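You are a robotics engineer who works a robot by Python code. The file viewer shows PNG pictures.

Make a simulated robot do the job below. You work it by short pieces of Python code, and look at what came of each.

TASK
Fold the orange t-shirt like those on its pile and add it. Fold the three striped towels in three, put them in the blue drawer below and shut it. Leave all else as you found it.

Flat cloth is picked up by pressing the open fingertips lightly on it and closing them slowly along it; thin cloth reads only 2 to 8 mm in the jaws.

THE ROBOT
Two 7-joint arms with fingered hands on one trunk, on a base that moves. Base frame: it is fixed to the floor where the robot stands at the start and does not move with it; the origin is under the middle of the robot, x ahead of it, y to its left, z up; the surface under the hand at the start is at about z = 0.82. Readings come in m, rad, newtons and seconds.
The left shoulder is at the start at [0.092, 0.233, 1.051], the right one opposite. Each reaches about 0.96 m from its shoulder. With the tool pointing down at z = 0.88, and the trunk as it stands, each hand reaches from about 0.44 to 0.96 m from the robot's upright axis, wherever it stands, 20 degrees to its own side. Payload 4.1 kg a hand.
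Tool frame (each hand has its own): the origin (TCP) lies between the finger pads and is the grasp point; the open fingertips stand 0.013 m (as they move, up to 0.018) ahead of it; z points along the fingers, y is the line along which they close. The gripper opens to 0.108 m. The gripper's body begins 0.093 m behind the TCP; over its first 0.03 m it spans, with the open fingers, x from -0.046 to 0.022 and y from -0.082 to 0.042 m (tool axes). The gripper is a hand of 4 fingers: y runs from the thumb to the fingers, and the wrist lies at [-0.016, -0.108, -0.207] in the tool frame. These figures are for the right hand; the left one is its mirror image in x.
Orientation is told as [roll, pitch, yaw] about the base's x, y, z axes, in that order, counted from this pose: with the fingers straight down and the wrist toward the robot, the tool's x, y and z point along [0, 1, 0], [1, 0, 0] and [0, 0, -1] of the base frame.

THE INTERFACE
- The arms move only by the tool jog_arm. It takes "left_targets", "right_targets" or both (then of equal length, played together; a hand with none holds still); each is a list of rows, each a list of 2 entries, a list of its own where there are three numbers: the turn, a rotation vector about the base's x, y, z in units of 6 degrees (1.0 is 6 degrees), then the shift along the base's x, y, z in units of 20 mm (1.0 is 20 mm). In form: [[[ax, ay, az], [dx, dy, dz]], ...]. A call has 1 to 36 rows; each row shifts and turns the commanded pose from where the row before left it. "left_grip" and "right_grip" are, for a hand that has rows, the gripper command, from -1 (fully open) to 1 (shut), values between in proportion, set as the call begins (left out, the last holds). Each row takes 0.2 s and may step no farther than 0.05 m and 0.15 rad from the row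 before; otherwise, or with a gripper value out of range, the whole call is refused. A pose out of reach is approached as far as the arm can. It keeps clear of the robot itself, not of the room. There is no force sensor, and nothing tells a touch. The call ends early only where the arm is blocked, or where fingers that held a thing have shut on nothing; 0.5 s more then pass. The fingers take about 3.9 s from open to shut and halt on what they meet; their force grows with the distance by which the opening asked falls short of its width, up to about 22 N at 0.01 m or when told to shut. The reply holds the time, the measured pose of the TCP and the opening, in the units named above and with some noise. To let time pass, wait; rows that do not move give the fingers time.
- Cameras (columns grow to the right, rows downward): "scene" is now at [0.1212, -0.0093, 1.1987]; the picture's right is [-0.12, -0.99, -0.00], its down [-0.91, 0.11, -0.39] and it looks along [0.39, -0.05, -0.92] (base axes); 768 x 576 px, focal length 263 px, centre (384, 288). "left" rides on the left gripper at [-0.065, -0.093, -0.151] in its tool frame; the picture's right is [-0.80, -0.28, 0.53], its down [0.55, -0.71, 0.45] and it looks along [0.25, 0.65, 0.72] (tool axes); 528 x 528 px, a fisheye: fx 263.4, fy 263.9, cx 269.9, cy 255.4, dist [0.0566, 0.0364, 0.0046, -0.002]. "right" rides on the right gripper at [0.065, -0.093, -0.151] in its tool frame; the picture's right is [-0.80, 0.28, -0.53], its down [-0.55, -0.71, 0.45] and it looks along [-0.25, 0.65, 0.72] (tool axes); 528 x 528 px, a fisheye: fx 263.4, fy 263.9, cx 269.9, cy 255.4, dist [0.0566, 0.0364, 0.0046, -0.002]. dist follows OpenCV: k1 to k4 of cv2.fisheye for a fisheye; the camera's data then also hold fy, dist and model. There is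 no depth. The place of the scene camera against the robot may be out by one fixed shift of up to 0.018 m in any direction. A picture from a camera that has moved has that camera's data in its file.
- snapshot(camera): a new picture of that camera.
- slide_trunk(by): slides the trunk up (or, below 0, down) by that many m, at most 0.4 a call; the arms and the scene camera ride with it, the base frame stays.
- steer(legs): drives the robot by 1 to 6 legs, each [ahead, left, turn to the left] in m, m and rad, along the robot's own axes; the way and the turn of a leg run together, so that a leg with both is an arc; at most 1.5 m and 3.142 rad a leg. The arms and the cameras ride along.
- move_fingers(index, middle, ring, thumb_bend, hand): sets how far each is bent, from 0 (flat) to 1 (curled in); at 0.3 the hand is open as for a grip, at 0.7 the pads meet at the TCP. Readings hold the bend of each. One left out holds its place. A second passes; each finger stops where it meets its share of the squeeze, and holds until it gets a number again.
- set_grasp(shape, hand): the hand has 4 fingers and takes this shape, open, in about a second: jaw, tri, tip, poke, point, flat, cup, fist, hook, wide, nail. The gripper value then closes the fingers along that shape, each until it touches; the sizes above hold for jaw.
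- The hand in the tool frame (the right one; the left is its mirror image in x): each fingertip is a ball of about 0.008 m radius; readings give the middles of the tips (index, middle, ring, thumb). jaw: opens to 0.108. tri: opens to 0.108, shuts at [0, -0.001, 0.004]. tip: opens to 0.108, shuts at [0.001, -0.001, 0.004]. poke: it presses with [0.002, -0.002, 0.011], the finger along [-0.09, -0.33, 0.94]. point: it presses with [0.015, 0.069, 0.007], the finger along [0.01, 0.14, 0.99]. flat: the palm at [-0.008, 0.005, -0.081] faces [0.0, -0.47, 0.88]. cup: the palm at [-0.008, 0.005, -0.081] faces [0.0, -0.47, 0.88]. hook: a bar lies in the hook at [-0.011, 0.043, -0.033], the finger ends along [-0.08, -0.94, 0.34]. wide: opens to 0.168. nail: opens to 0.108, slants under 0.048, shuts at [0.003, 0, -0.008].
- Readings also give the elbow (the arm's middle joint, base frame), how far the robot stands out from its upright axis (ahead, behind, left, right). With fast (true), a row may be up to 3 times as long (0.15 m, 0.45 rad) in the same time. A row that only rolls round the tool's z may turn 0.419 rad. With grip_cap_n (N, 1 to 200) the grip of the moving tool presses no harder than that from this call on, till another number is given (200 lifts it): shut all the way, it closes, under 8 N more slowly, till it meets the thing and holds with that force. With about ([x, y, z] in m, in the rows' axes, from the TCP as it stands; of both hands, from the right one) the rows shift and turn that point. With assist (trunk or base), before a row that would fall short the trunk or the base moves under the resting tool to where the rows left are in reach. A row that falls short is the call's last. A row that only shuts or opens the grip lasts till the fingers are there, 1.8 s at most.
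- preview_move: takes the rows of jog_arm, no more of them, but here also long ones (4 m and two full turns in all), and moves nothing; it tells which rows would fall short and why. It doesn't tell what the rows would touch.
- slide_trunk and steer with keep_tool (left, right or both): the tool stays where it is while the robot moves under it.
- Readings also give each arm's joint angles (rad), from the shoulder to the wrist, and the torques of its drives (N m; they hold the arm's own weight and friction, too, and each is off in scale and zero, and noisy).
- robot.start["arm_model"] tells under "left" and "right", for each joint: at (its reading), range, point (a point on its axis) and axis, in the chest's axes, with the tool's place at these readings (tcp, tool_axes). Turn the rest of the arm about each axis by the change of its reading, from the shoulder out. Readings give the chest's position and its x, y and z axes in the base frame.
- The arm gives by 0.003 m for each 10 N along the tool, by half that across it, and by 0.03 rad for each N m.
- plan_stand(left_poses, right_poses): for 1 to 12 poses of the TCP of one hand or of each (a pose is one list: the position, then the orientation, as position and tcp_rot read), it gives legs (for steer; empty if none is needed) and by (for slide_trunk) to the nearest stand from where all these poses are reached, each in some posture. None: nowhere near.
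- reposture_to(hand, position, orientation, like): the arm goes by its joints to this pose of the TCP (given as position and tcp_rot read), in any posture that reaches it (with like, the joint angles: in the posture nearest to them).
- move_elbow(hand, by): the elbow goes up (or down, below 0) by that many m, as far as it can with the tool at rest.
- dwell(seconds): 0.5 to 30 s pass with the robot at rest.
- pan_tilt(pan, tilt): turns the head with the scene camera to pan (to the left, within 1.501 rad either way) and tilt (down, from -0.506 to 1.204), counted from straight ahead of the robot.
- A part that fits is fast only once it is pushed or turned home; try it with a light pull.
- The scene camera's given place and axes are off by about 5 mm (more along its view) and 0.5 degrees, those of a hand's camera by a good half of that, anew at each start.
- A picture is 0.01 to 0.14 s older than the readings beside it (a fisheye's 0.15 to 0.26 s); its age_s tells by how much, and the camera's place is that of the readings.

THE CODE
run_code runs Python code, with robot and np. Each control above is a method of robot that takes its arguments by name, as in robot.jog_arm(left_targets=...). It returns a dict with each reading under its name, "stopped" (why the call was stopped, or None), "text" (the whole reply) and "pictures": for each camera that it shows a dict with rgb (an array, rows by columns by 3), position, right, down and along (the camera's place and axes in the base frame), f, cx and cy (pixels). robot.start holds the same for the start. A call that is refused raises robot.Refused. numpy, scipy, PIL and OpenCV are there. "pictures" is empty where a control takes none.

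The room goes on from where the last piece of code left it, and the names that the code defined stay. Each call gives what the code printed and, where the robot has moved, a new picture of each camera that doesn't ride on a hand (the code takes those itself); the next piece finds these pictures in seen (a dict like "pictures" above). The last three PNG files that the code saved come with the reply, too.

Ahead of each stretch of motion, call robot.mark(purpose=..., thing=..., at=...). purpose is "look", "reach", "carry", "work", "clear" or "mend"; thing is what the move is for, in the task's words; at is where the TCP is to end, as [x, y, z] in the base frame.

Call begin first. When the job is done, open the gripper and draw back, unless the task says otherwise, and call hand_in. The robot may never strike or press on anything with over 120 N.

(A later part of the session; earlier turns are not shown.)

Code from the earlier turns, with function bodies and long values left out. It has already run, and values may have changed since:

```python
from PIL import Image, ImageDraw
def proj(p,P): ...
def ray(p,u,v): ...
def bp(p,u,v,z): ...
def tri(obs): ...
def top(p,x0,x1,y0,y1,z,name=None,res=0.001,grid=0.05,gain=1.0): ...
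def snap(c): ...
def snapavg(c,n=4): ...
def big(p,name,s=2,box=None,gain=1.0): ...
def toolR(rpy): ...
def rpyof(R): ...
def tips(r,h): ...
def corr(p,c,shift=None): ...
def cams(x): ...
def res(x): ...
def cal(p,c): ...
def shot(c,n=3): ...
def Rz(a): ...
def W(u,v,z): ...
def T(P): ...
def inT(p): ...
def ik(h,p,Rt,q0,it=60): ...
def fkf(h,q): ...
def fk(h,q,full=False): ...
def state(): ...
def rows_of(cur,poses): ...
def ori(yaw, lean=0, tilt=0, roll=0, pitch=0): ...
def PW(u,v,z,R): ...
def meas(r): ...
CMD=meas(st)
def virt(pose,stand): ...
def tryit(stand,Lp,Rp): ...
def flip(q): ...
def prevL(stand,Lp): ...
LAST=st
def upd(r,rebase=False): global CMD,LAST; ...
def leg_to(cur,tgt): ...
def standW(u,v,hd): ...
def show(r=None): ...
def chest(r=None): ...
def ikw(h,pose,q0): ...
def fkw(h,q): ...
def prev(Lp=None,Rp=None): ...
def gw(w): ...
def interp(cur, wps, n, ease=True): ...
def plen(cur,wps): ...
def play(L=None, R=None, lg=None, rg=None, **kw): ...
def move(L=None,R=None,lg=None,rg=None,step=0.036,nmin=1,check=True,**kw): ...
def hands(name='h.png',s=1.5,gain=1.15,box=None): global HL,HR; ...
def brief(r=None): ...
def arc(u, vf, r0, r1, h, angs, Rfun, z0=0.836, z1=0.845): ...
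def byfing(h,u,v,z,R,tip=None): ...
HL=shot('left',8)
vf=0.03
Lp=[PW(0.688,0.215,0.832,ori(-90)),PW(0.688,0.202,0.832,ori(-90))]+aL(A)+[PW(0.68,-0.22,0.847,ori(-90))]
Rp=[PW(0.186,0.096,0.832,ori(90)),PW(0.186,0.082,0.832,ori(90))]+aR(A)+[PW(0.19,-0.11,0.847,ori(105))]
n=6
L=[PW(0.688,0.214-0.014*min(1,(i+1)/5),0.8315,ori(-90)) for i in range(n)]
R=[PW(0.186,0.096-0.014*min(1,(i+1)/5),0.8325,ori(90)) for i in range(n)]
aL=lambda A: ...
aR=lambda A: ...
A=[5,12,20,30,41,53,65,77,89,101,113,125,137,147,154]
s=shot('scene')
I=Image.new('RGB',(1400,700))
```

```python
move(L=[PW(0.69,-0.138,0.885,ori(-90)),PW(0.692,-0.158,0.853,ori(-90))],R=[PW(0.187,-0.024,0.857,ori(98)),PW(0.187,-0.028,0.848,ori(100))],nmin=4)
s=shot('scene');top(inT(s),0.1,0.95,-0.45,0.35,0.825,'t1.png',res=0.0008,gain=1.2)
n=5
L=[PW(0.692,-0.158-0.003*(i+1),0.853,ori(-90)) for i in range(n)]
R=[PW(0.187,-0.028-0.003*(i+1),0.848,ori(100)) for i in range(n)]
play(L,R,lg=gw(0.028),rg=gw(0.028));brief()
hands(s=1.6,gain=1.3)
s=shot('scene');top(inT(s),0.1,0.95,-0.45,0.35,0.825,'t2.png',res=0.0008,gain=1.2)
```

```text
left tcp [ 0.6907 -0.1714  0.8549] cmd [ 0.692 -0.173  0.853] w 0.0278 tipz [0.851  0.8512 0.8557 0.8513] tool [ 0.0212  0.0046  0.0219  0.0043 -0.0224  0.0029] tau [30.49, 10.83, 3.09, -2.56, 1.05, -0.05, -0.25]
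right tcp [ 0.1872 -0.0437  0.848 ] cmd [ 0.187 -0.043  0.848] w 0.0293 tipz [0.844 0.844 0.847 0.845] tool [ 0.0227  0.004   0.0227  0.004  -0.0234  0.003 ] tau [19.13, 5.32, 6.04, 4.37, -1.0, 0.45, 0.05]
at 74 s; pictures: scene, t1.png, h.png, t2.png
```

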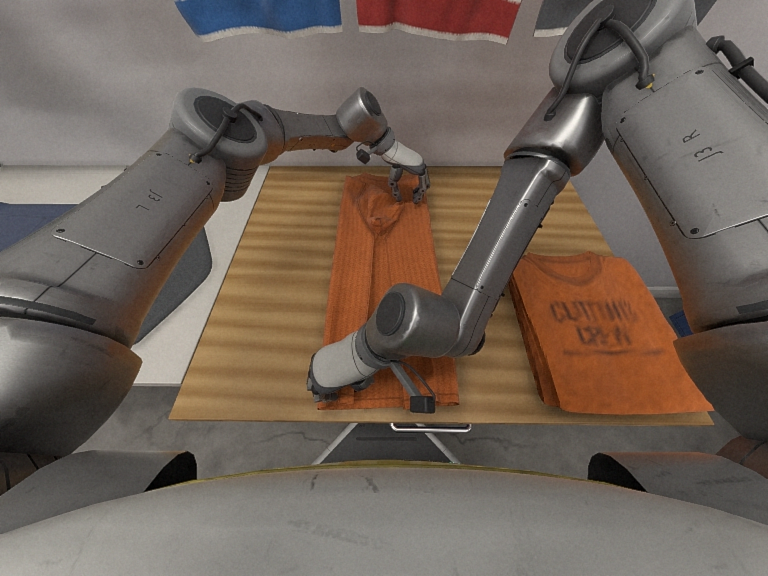

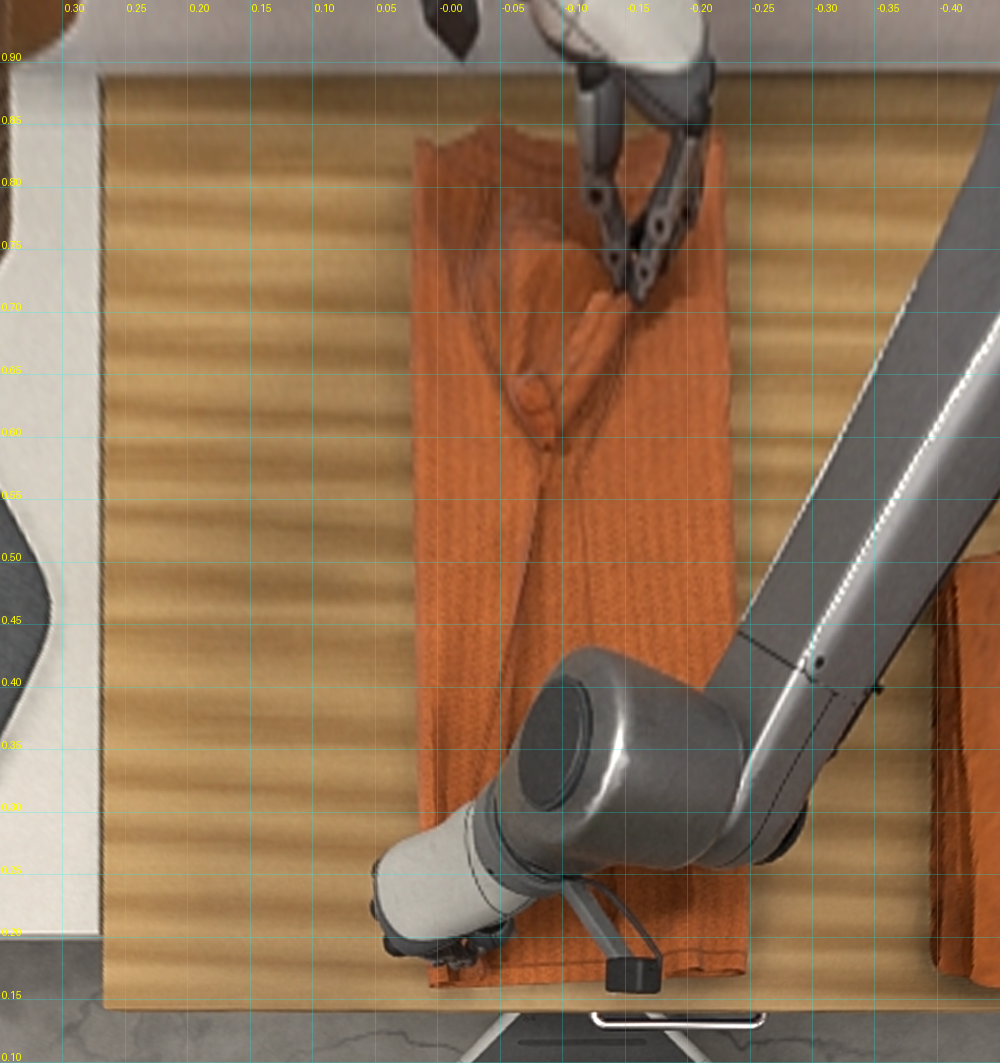

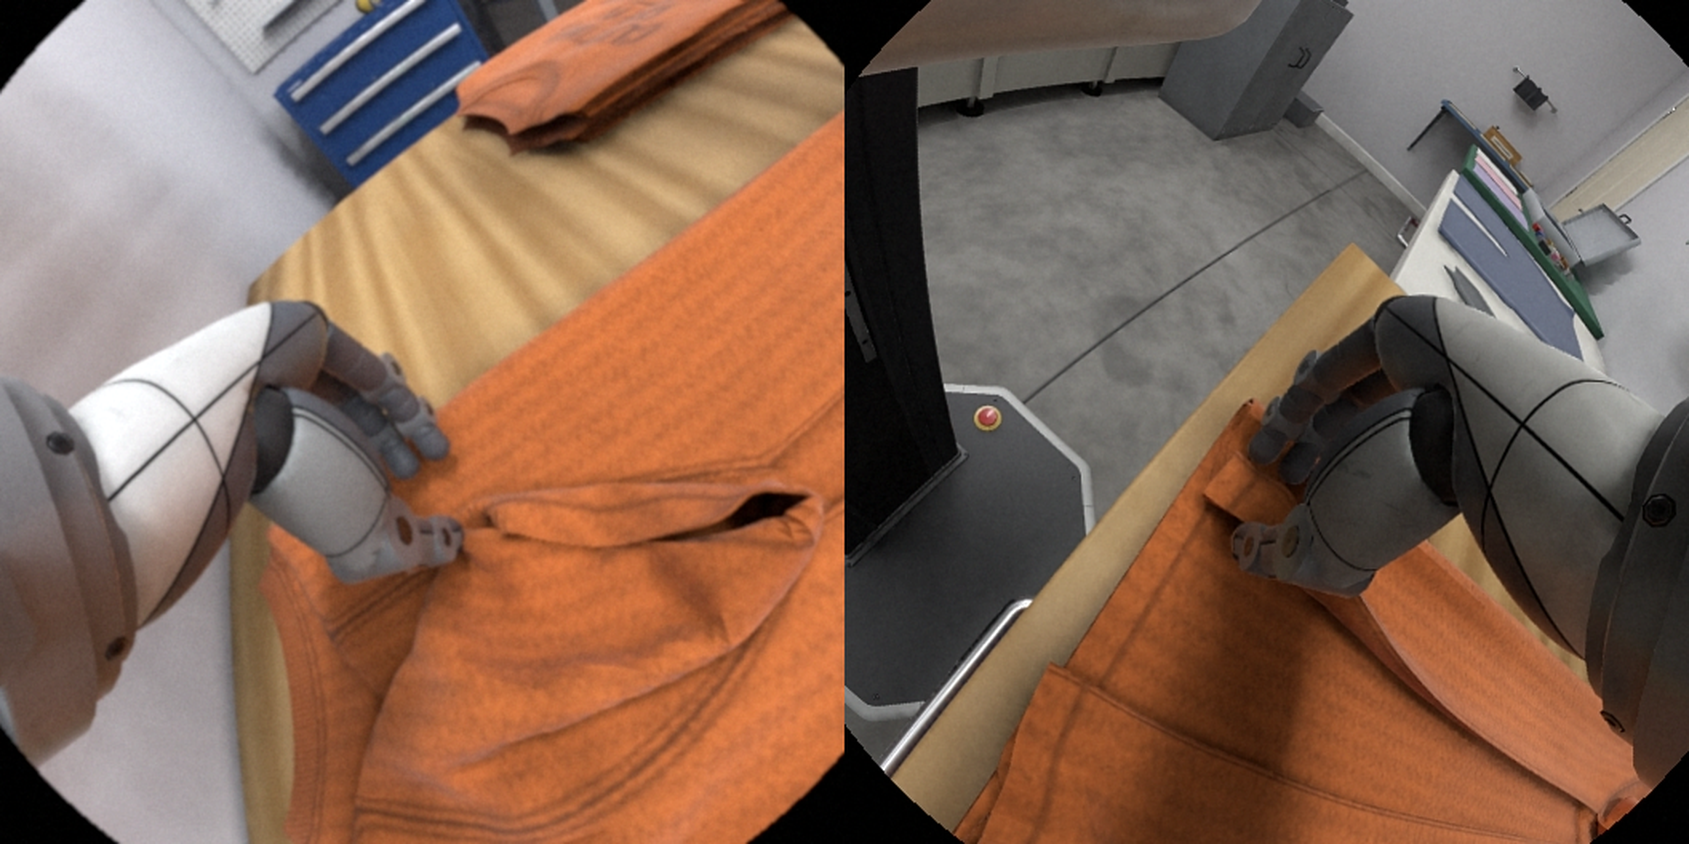

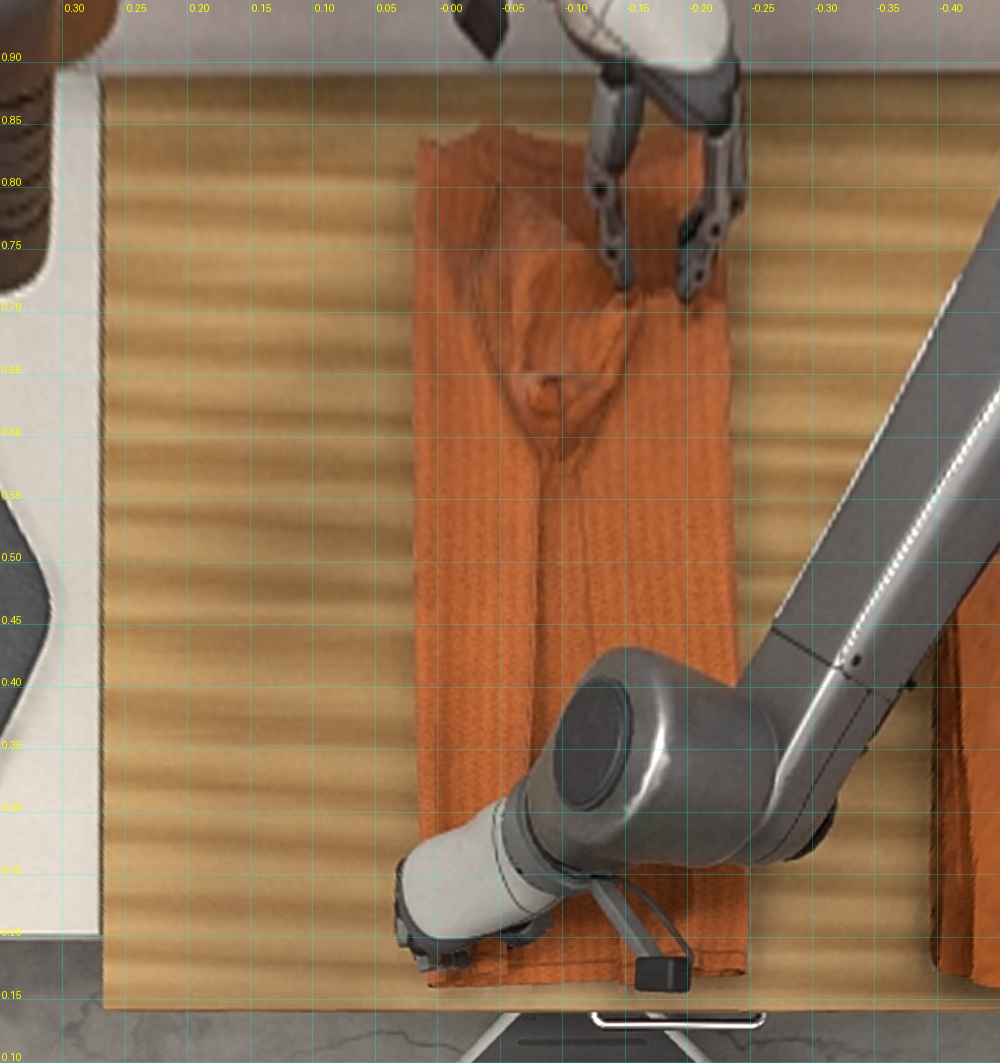

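```python
HL=shot('left',6);HR=shot('right',6)
big(HL,'b.png',s=4,box=(150,200,528,528),gain=1.3);big(HR,'c.png',s=4,box=(100,220,528,528),gain=1.5)
s=shot('scene',8);big(s,'a.png',s=8,box=(320,160,450,280),gain=1.3)
```

```text
at 74 s; pictures: b.png, c.png, a.png
```

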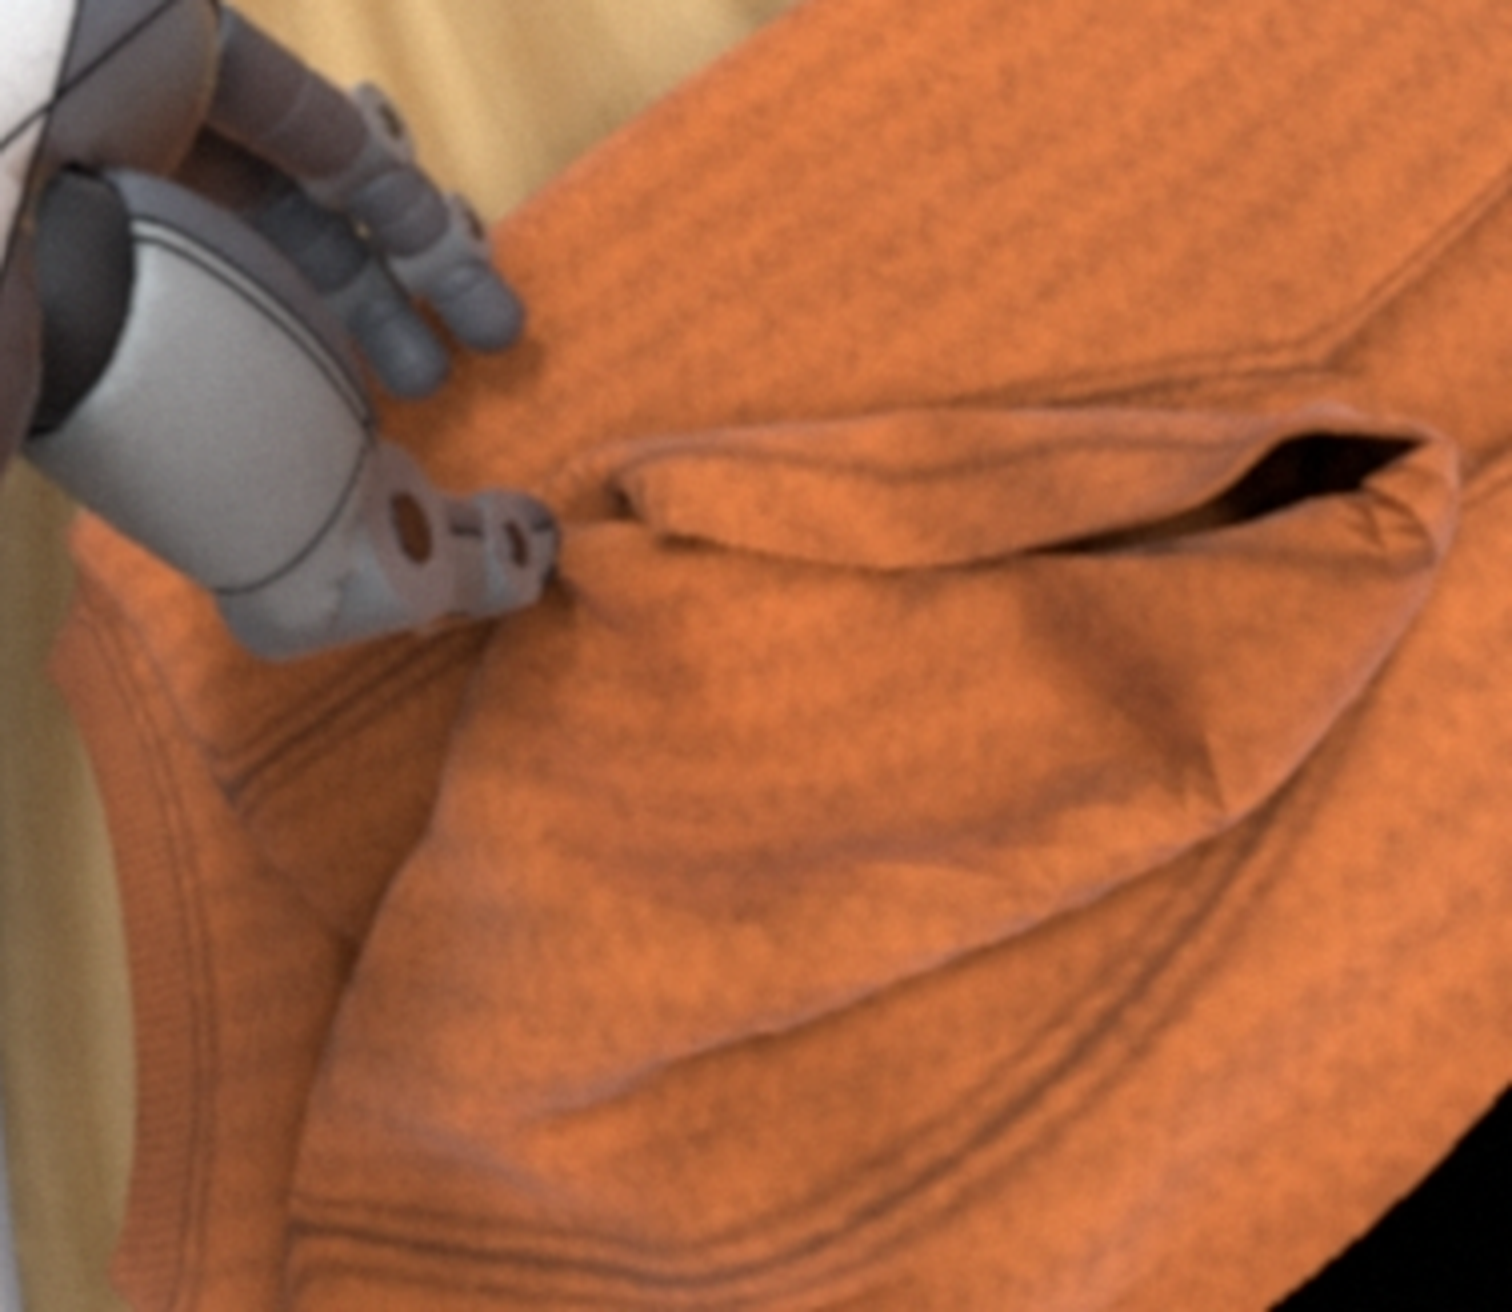

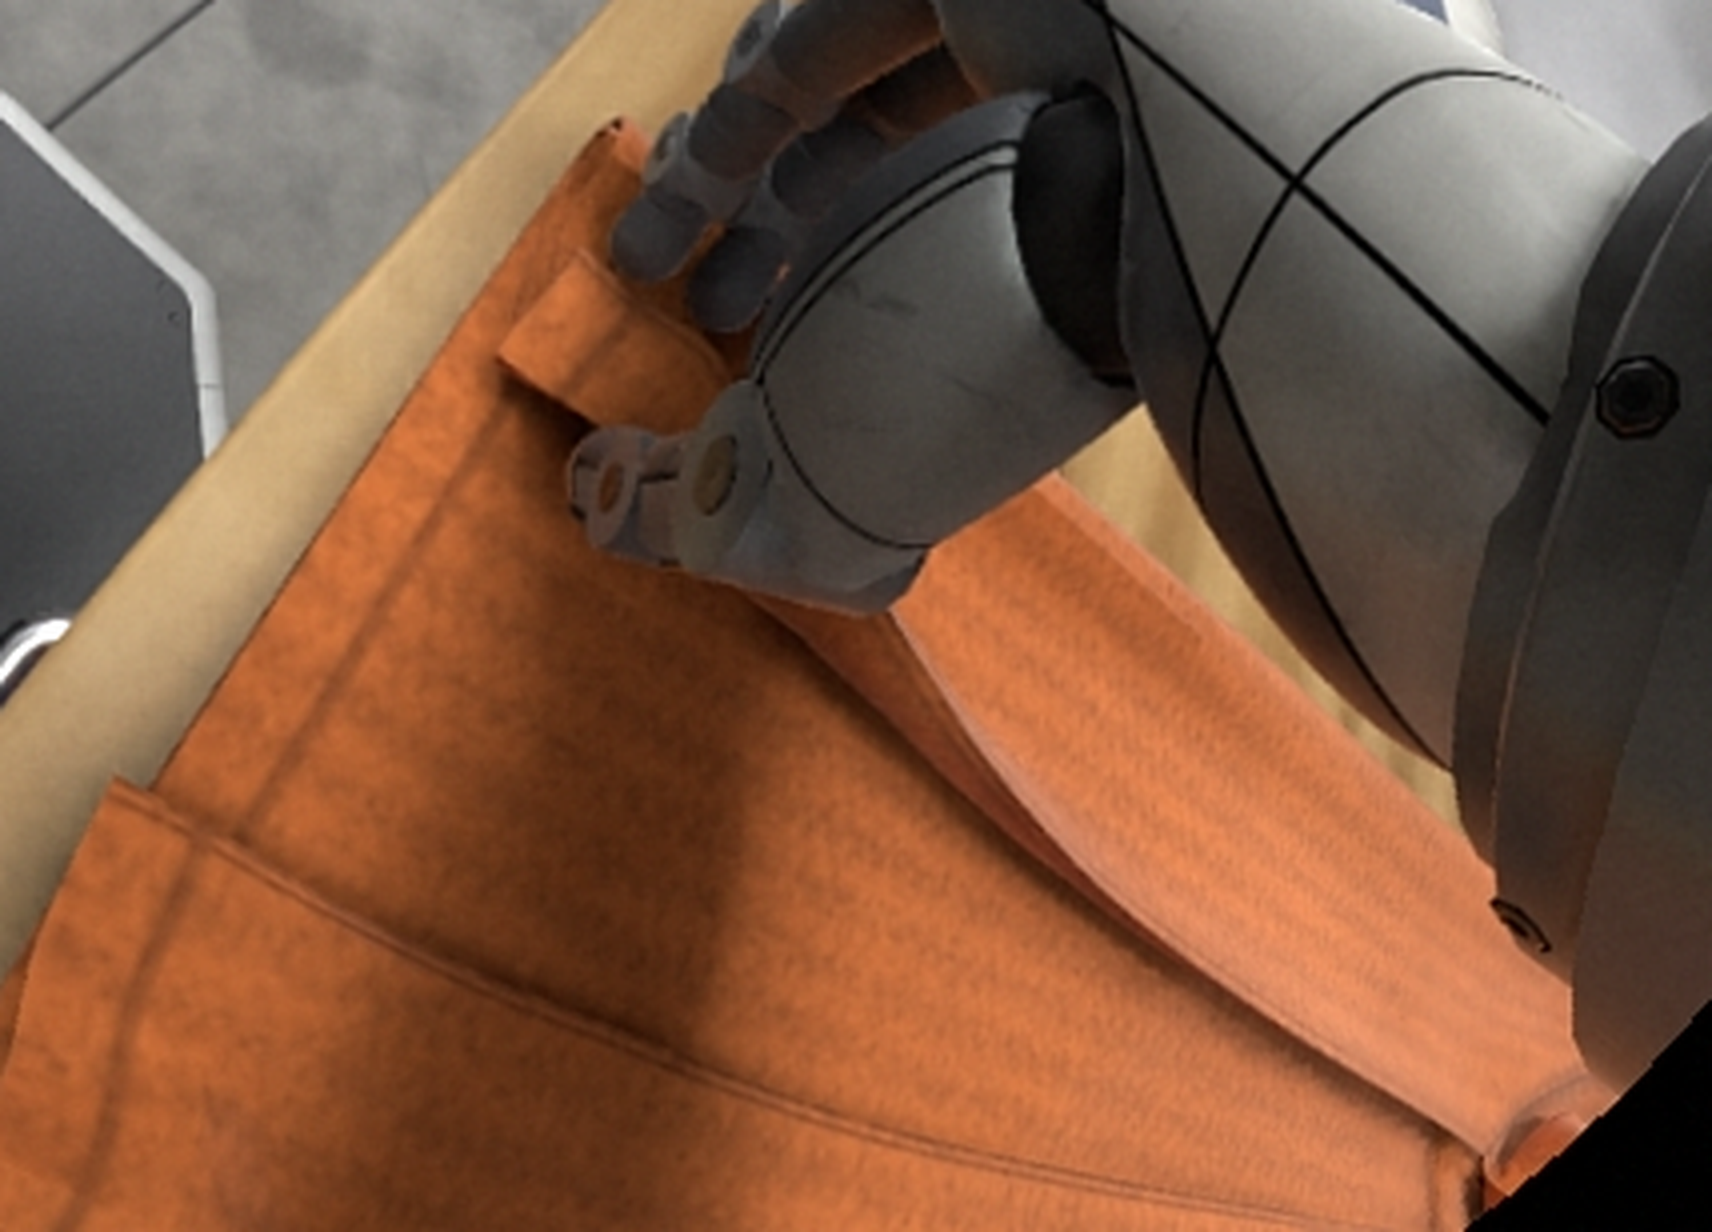

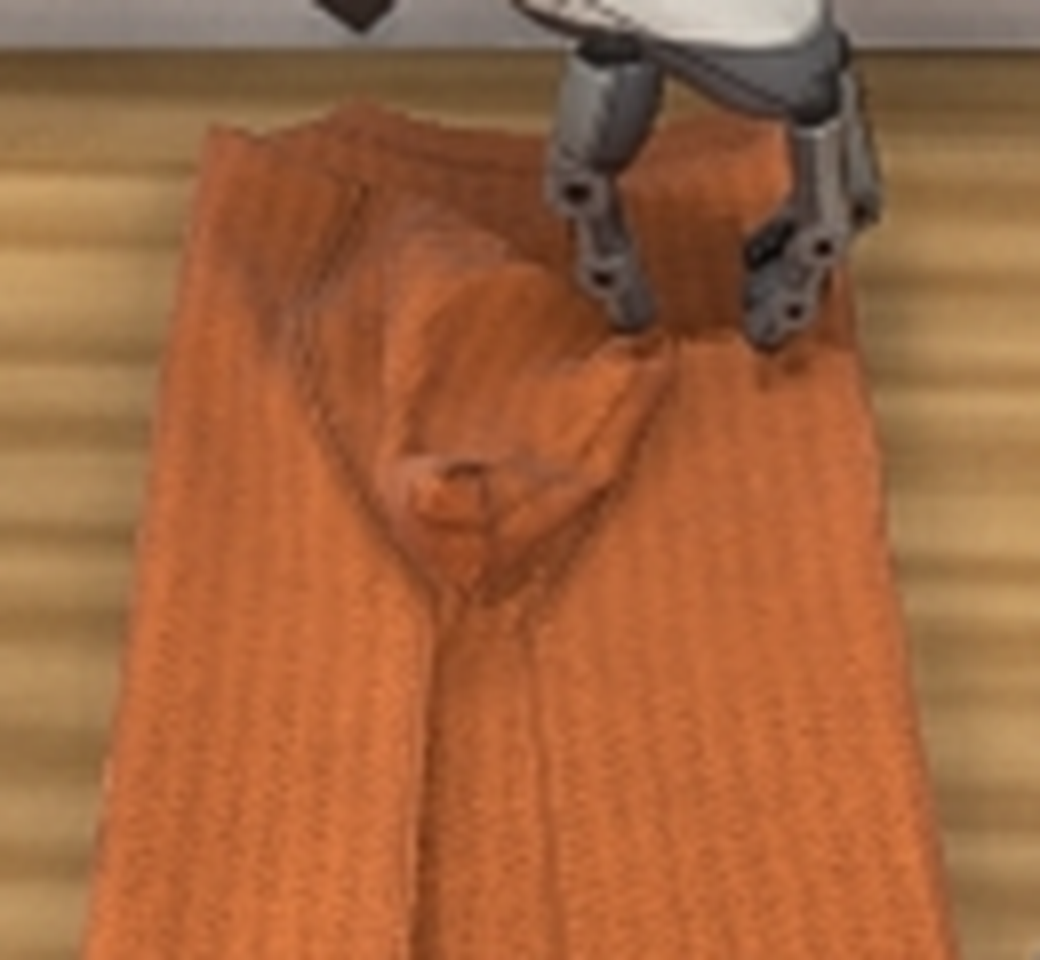

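```python
a,b=inT(s),inT(HL)
print(tri([(a,380,218),(b,482.5,301)]))
print(tri([(a,380,218),(b,505,311)]))
print(tri([(a,370.6,217.5),(b,455.5,404.5)]))
print(tri([(a,380.5,226),(b,512,312)]))
print(tri([(a,383,193),(b,258,408)]))
print(tri([(a,362,182),(b,223,503)]))
print(tri([(a,401,203),(b,305,320)]))
```

```text
(array([ 0.5846, -0.0974,  0.8825]), [[-0.4, 0.1], [-1.6, -1.6]])
(array([ 0.5811, -0.093 ,  0.885 ]), [[-2.3, 0.3], [-9.7, -10.1]])
(array([ 0.6159, -0.0698,  0.8555]), [[-1.2, -0.0], [-3.6, -5.7]])
(array([ 0.5723, -0.0935,  0.867 ]), [[-2.4, 0.3], [-9.3, -9.7]])
(array([ 0.7169, -0.1068,  0.8559]), [[0.9, -0.7], [3.8, 3.5]])
(array([ 0.7597, -0.051 ,  0.8591]), [[2.8, -0.3], [4.2, 12.9]])
(array([ 0.6695, -0.1516,  0.8561]), [[-0.8, 0.6], [-3.2, -2.3]])
at 74 s; pictures: none, as the robot has not moved
```

```python
tp=[0,0.0215,0.004]
Rl=ori(-105,roll=14)
L=[PW(0.685,-0.165,0.895,ori(-95,roll=5)),byfing('left',0.64,-0.075,0.90,Rl,tp),byfing('left',0.615,-0.06,0.875,Rl,tp)]
R=[PW(0.19,-0.05,0.845,ori(102)),PW(0.193,-0.115,0.844,ori(106)),PW(0.2,-0.135,0.875,ori(106))]
move(L,R,step=0.025)
move(L=[byfing('left',0.585,-0.11,0.86,Rl,tp),byfing('left',0.56,-0.16,0.845,Rl,tp),byfing('left',0.555,-0.175,0.88,Rl,tp)],step=0.022)
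brief();hands(s=1.6,gain=1.3)
s=shot('scene');top(inT(s),0.1,0.95,-0.45,0.35,0.825,'t2.png',res=0.0008,gain=1.2)
```

```text
left tcp [ 0.5586 -0.1549  0.891 ] cmd [ 0.5606 -0.1558  0.8889] w 0.0278 tipz [0.8827 0.8816 0.8849 0.8927] tool [ 0.0212  0.0046  0.0219  0.0043 -0.0224  0.0029] tau [27.2, 10.63, 4.39, -2.11, 0.95, 0.09, -0.14]
right tcp [ 0.2    -0.1356  0.8746] cmd [ 0.2   -0.135  0.875] w 0.029 tipz [0.8706 0.8706 0.8738 0.8716] tool [ 0.0227  0.004   0.0227  0.004  -0.0234  0.003 ] tau [18.8, 5.79, 4.17, 4.37, -0.26, 0.05, 0.08]
at 78 s; pictures: scene, h.png, t2.png
```

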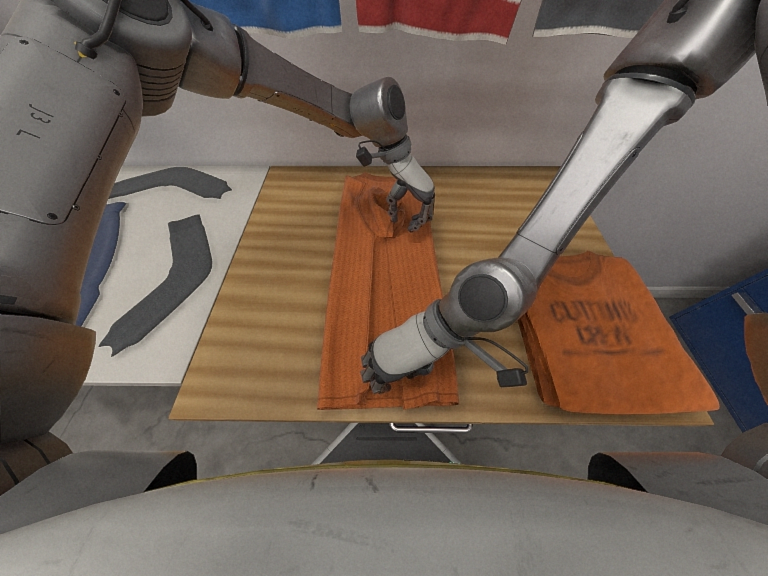

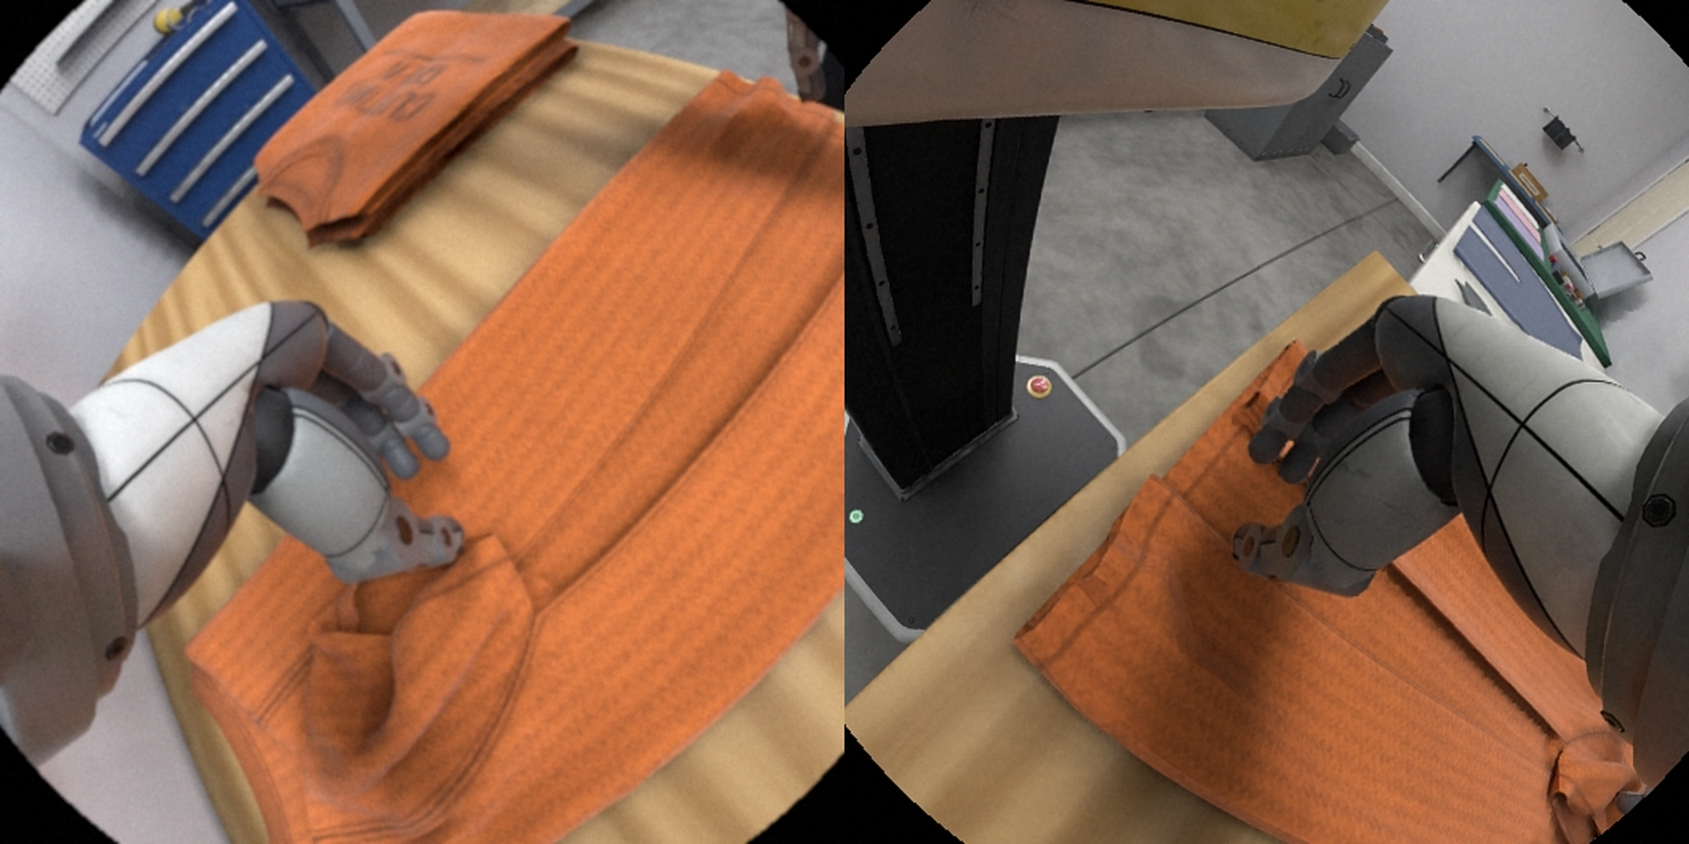

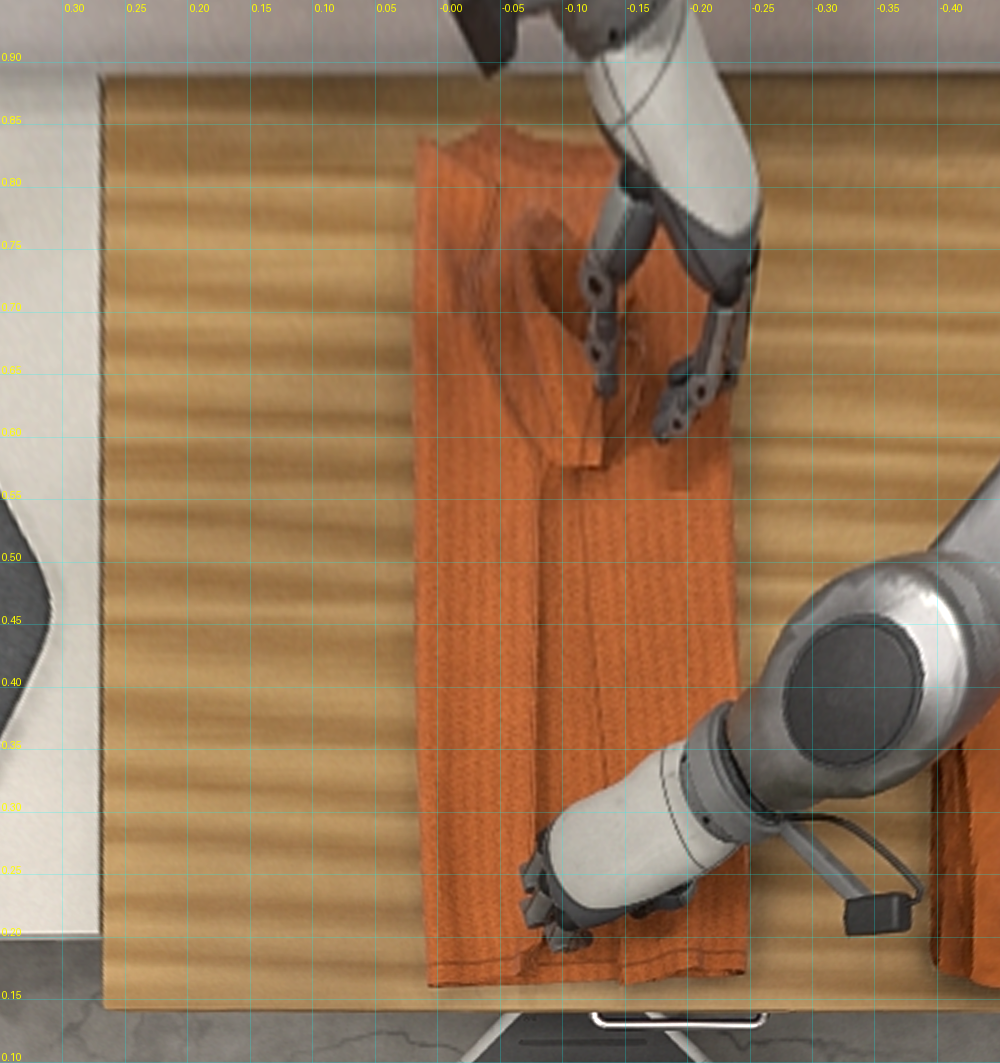

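```python
HL=shot('left',8);HR=shot('right',8)
big(HL,'b.png',s=5,box=(90,300,400,528),gain=1.3);big(HR,'c.png',s=10,box=(400,420,528,528),gain=1.6)
s=shot('scene',8);big(s,'a.png',s=8,box=(320,160,450,280),gain=1.3)
```

```text
at 78 s; pictures: b.png, c.png, a.png
```

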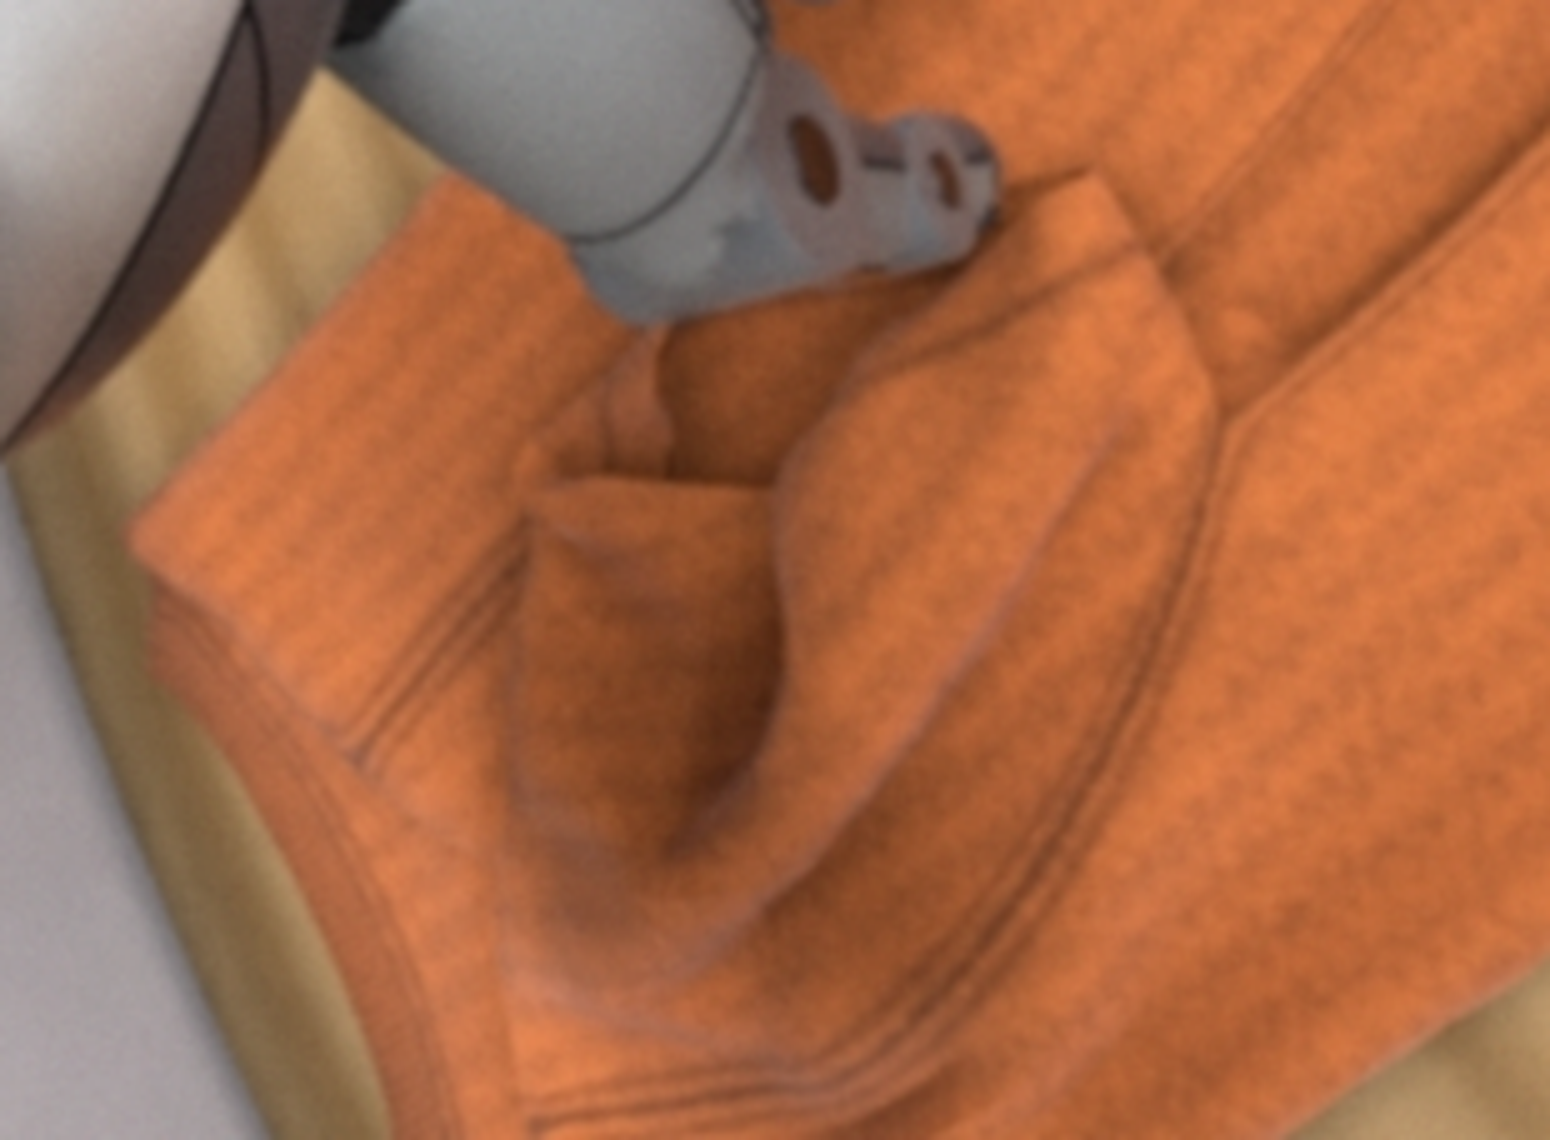

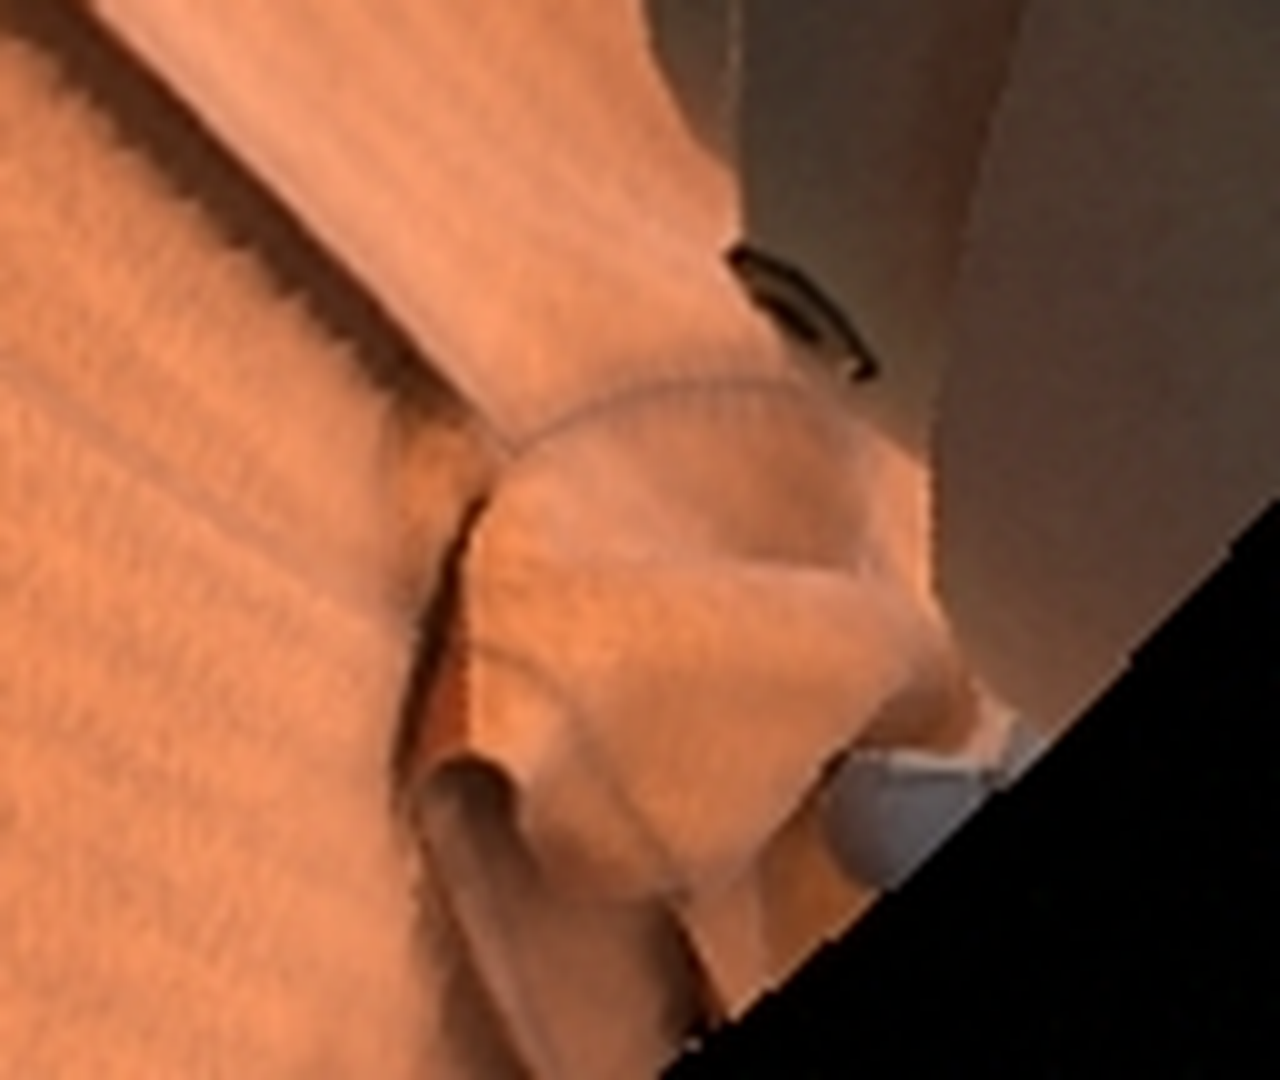

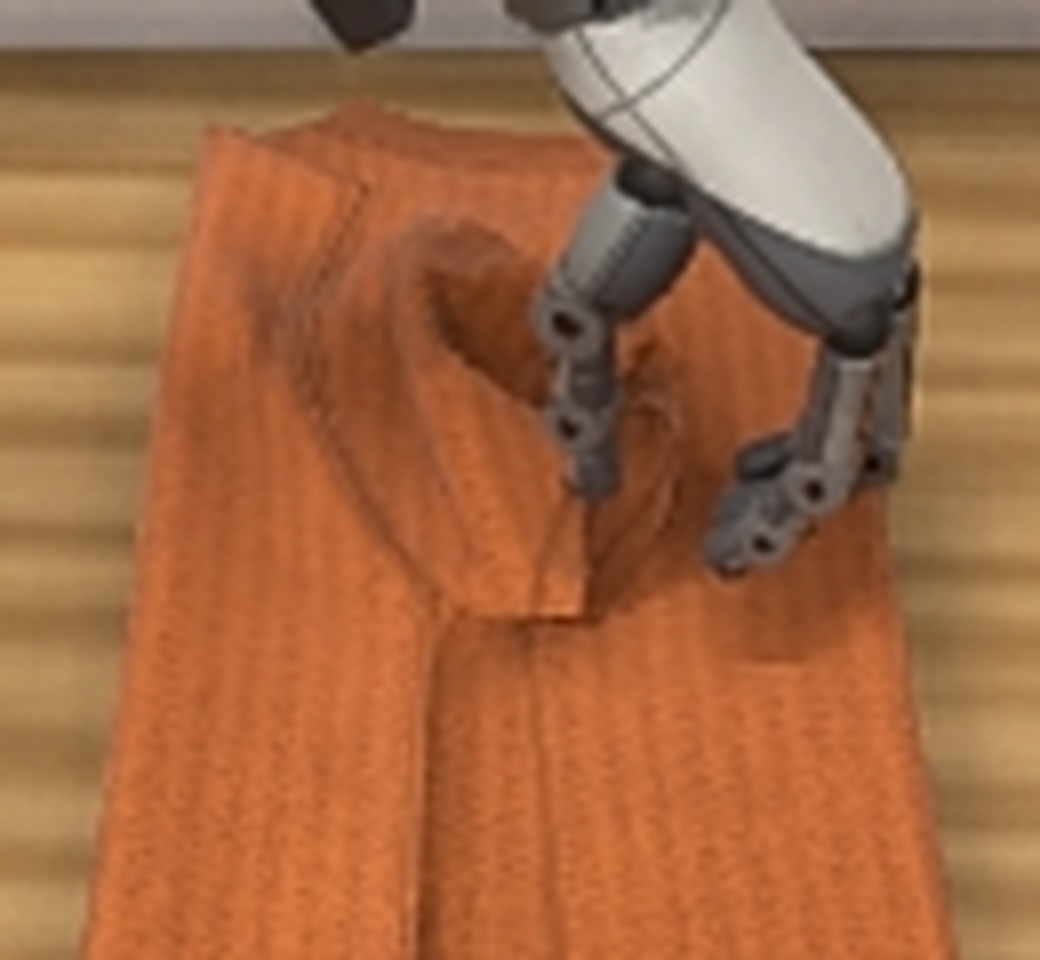

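```python
robot.mark(purpose='mend',thing='orange t-shirt',at=W(0.68,-0.17,0.88).tolist())
Rl=ori(-80,roll=-12)
L=[PW(0.60,-0.06,0.915,ori(-92)),PW(0.67,0.005,0.89,Rl),PW(0.675,0.003,0.87,Rl)]
R=[PW(0.3,-0.22,0.92,ori(92)),PW(0.55,-0.23,0.92,ori(80)),PW(0.665,-0.185,0.895,ori(80))]
print(prev(interp(CMD['left'],L,16),interp(CMD['right'],R,16)))
move(L,R,lg=gw(0.006),rg=gw(0.04))
show();hands(s=1.6,gain=1.3)
big(HR,'c.png',s=4,box=(60,180,380,460),gain=1.5)
s=shot('scene',6);big(s,'a.png',s=6,box=(300,130,480,280),gain=1.3)
```

```text
every row is in reach
t 82.0 base [-0.052 -0.118] 0.2 chest z 1.1531
left tcp [0.6738 0.0052 0.8721] cmd [0.675 0.003 0.87 ] rpy [ -2.2 -13.5 -79.9] w 0.0048 bend [0.68, 0.68, 0.68, 0.68]
   tips [[0.6685, -0.0065, 0.8709], [0.6845, -0.0051, 0.8703], [0.7023, -0.0007, 0.8737], [0.6712, 0.0147, 0.8669]] 
   q [1.398, 0.833, -1.822, 1.093, -0.176, 0.819, 1.504] tau [27.35, 10.83, 4.82, -0.42, 0.84, 0.22, -0.19]
right tcp [ 0.6658 -0.1858  0.8944] cmd [ 0.665 -0.185  0.895] rpy [ 0.2  0.  79.9] w 0.0391 bend [0.55, 0.55, 0.55, 0.56]
   tips [[0.662, -0.1575, 0.8909], [0.6798, -0.161, 0.8897], [0.6982, -0.1626, 0.8934], [0.6634, -0.2133, 0.8915]] 
   q [1.627, 0.742, -2.012, 1.162, -0.33, 0.716, 1.808] tau [29.36, 7.97, 8.46, -3.26, 1.28, 0.17, 0.05]
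at 82 s; pictures: scene, h.png, c.png, a.png
```

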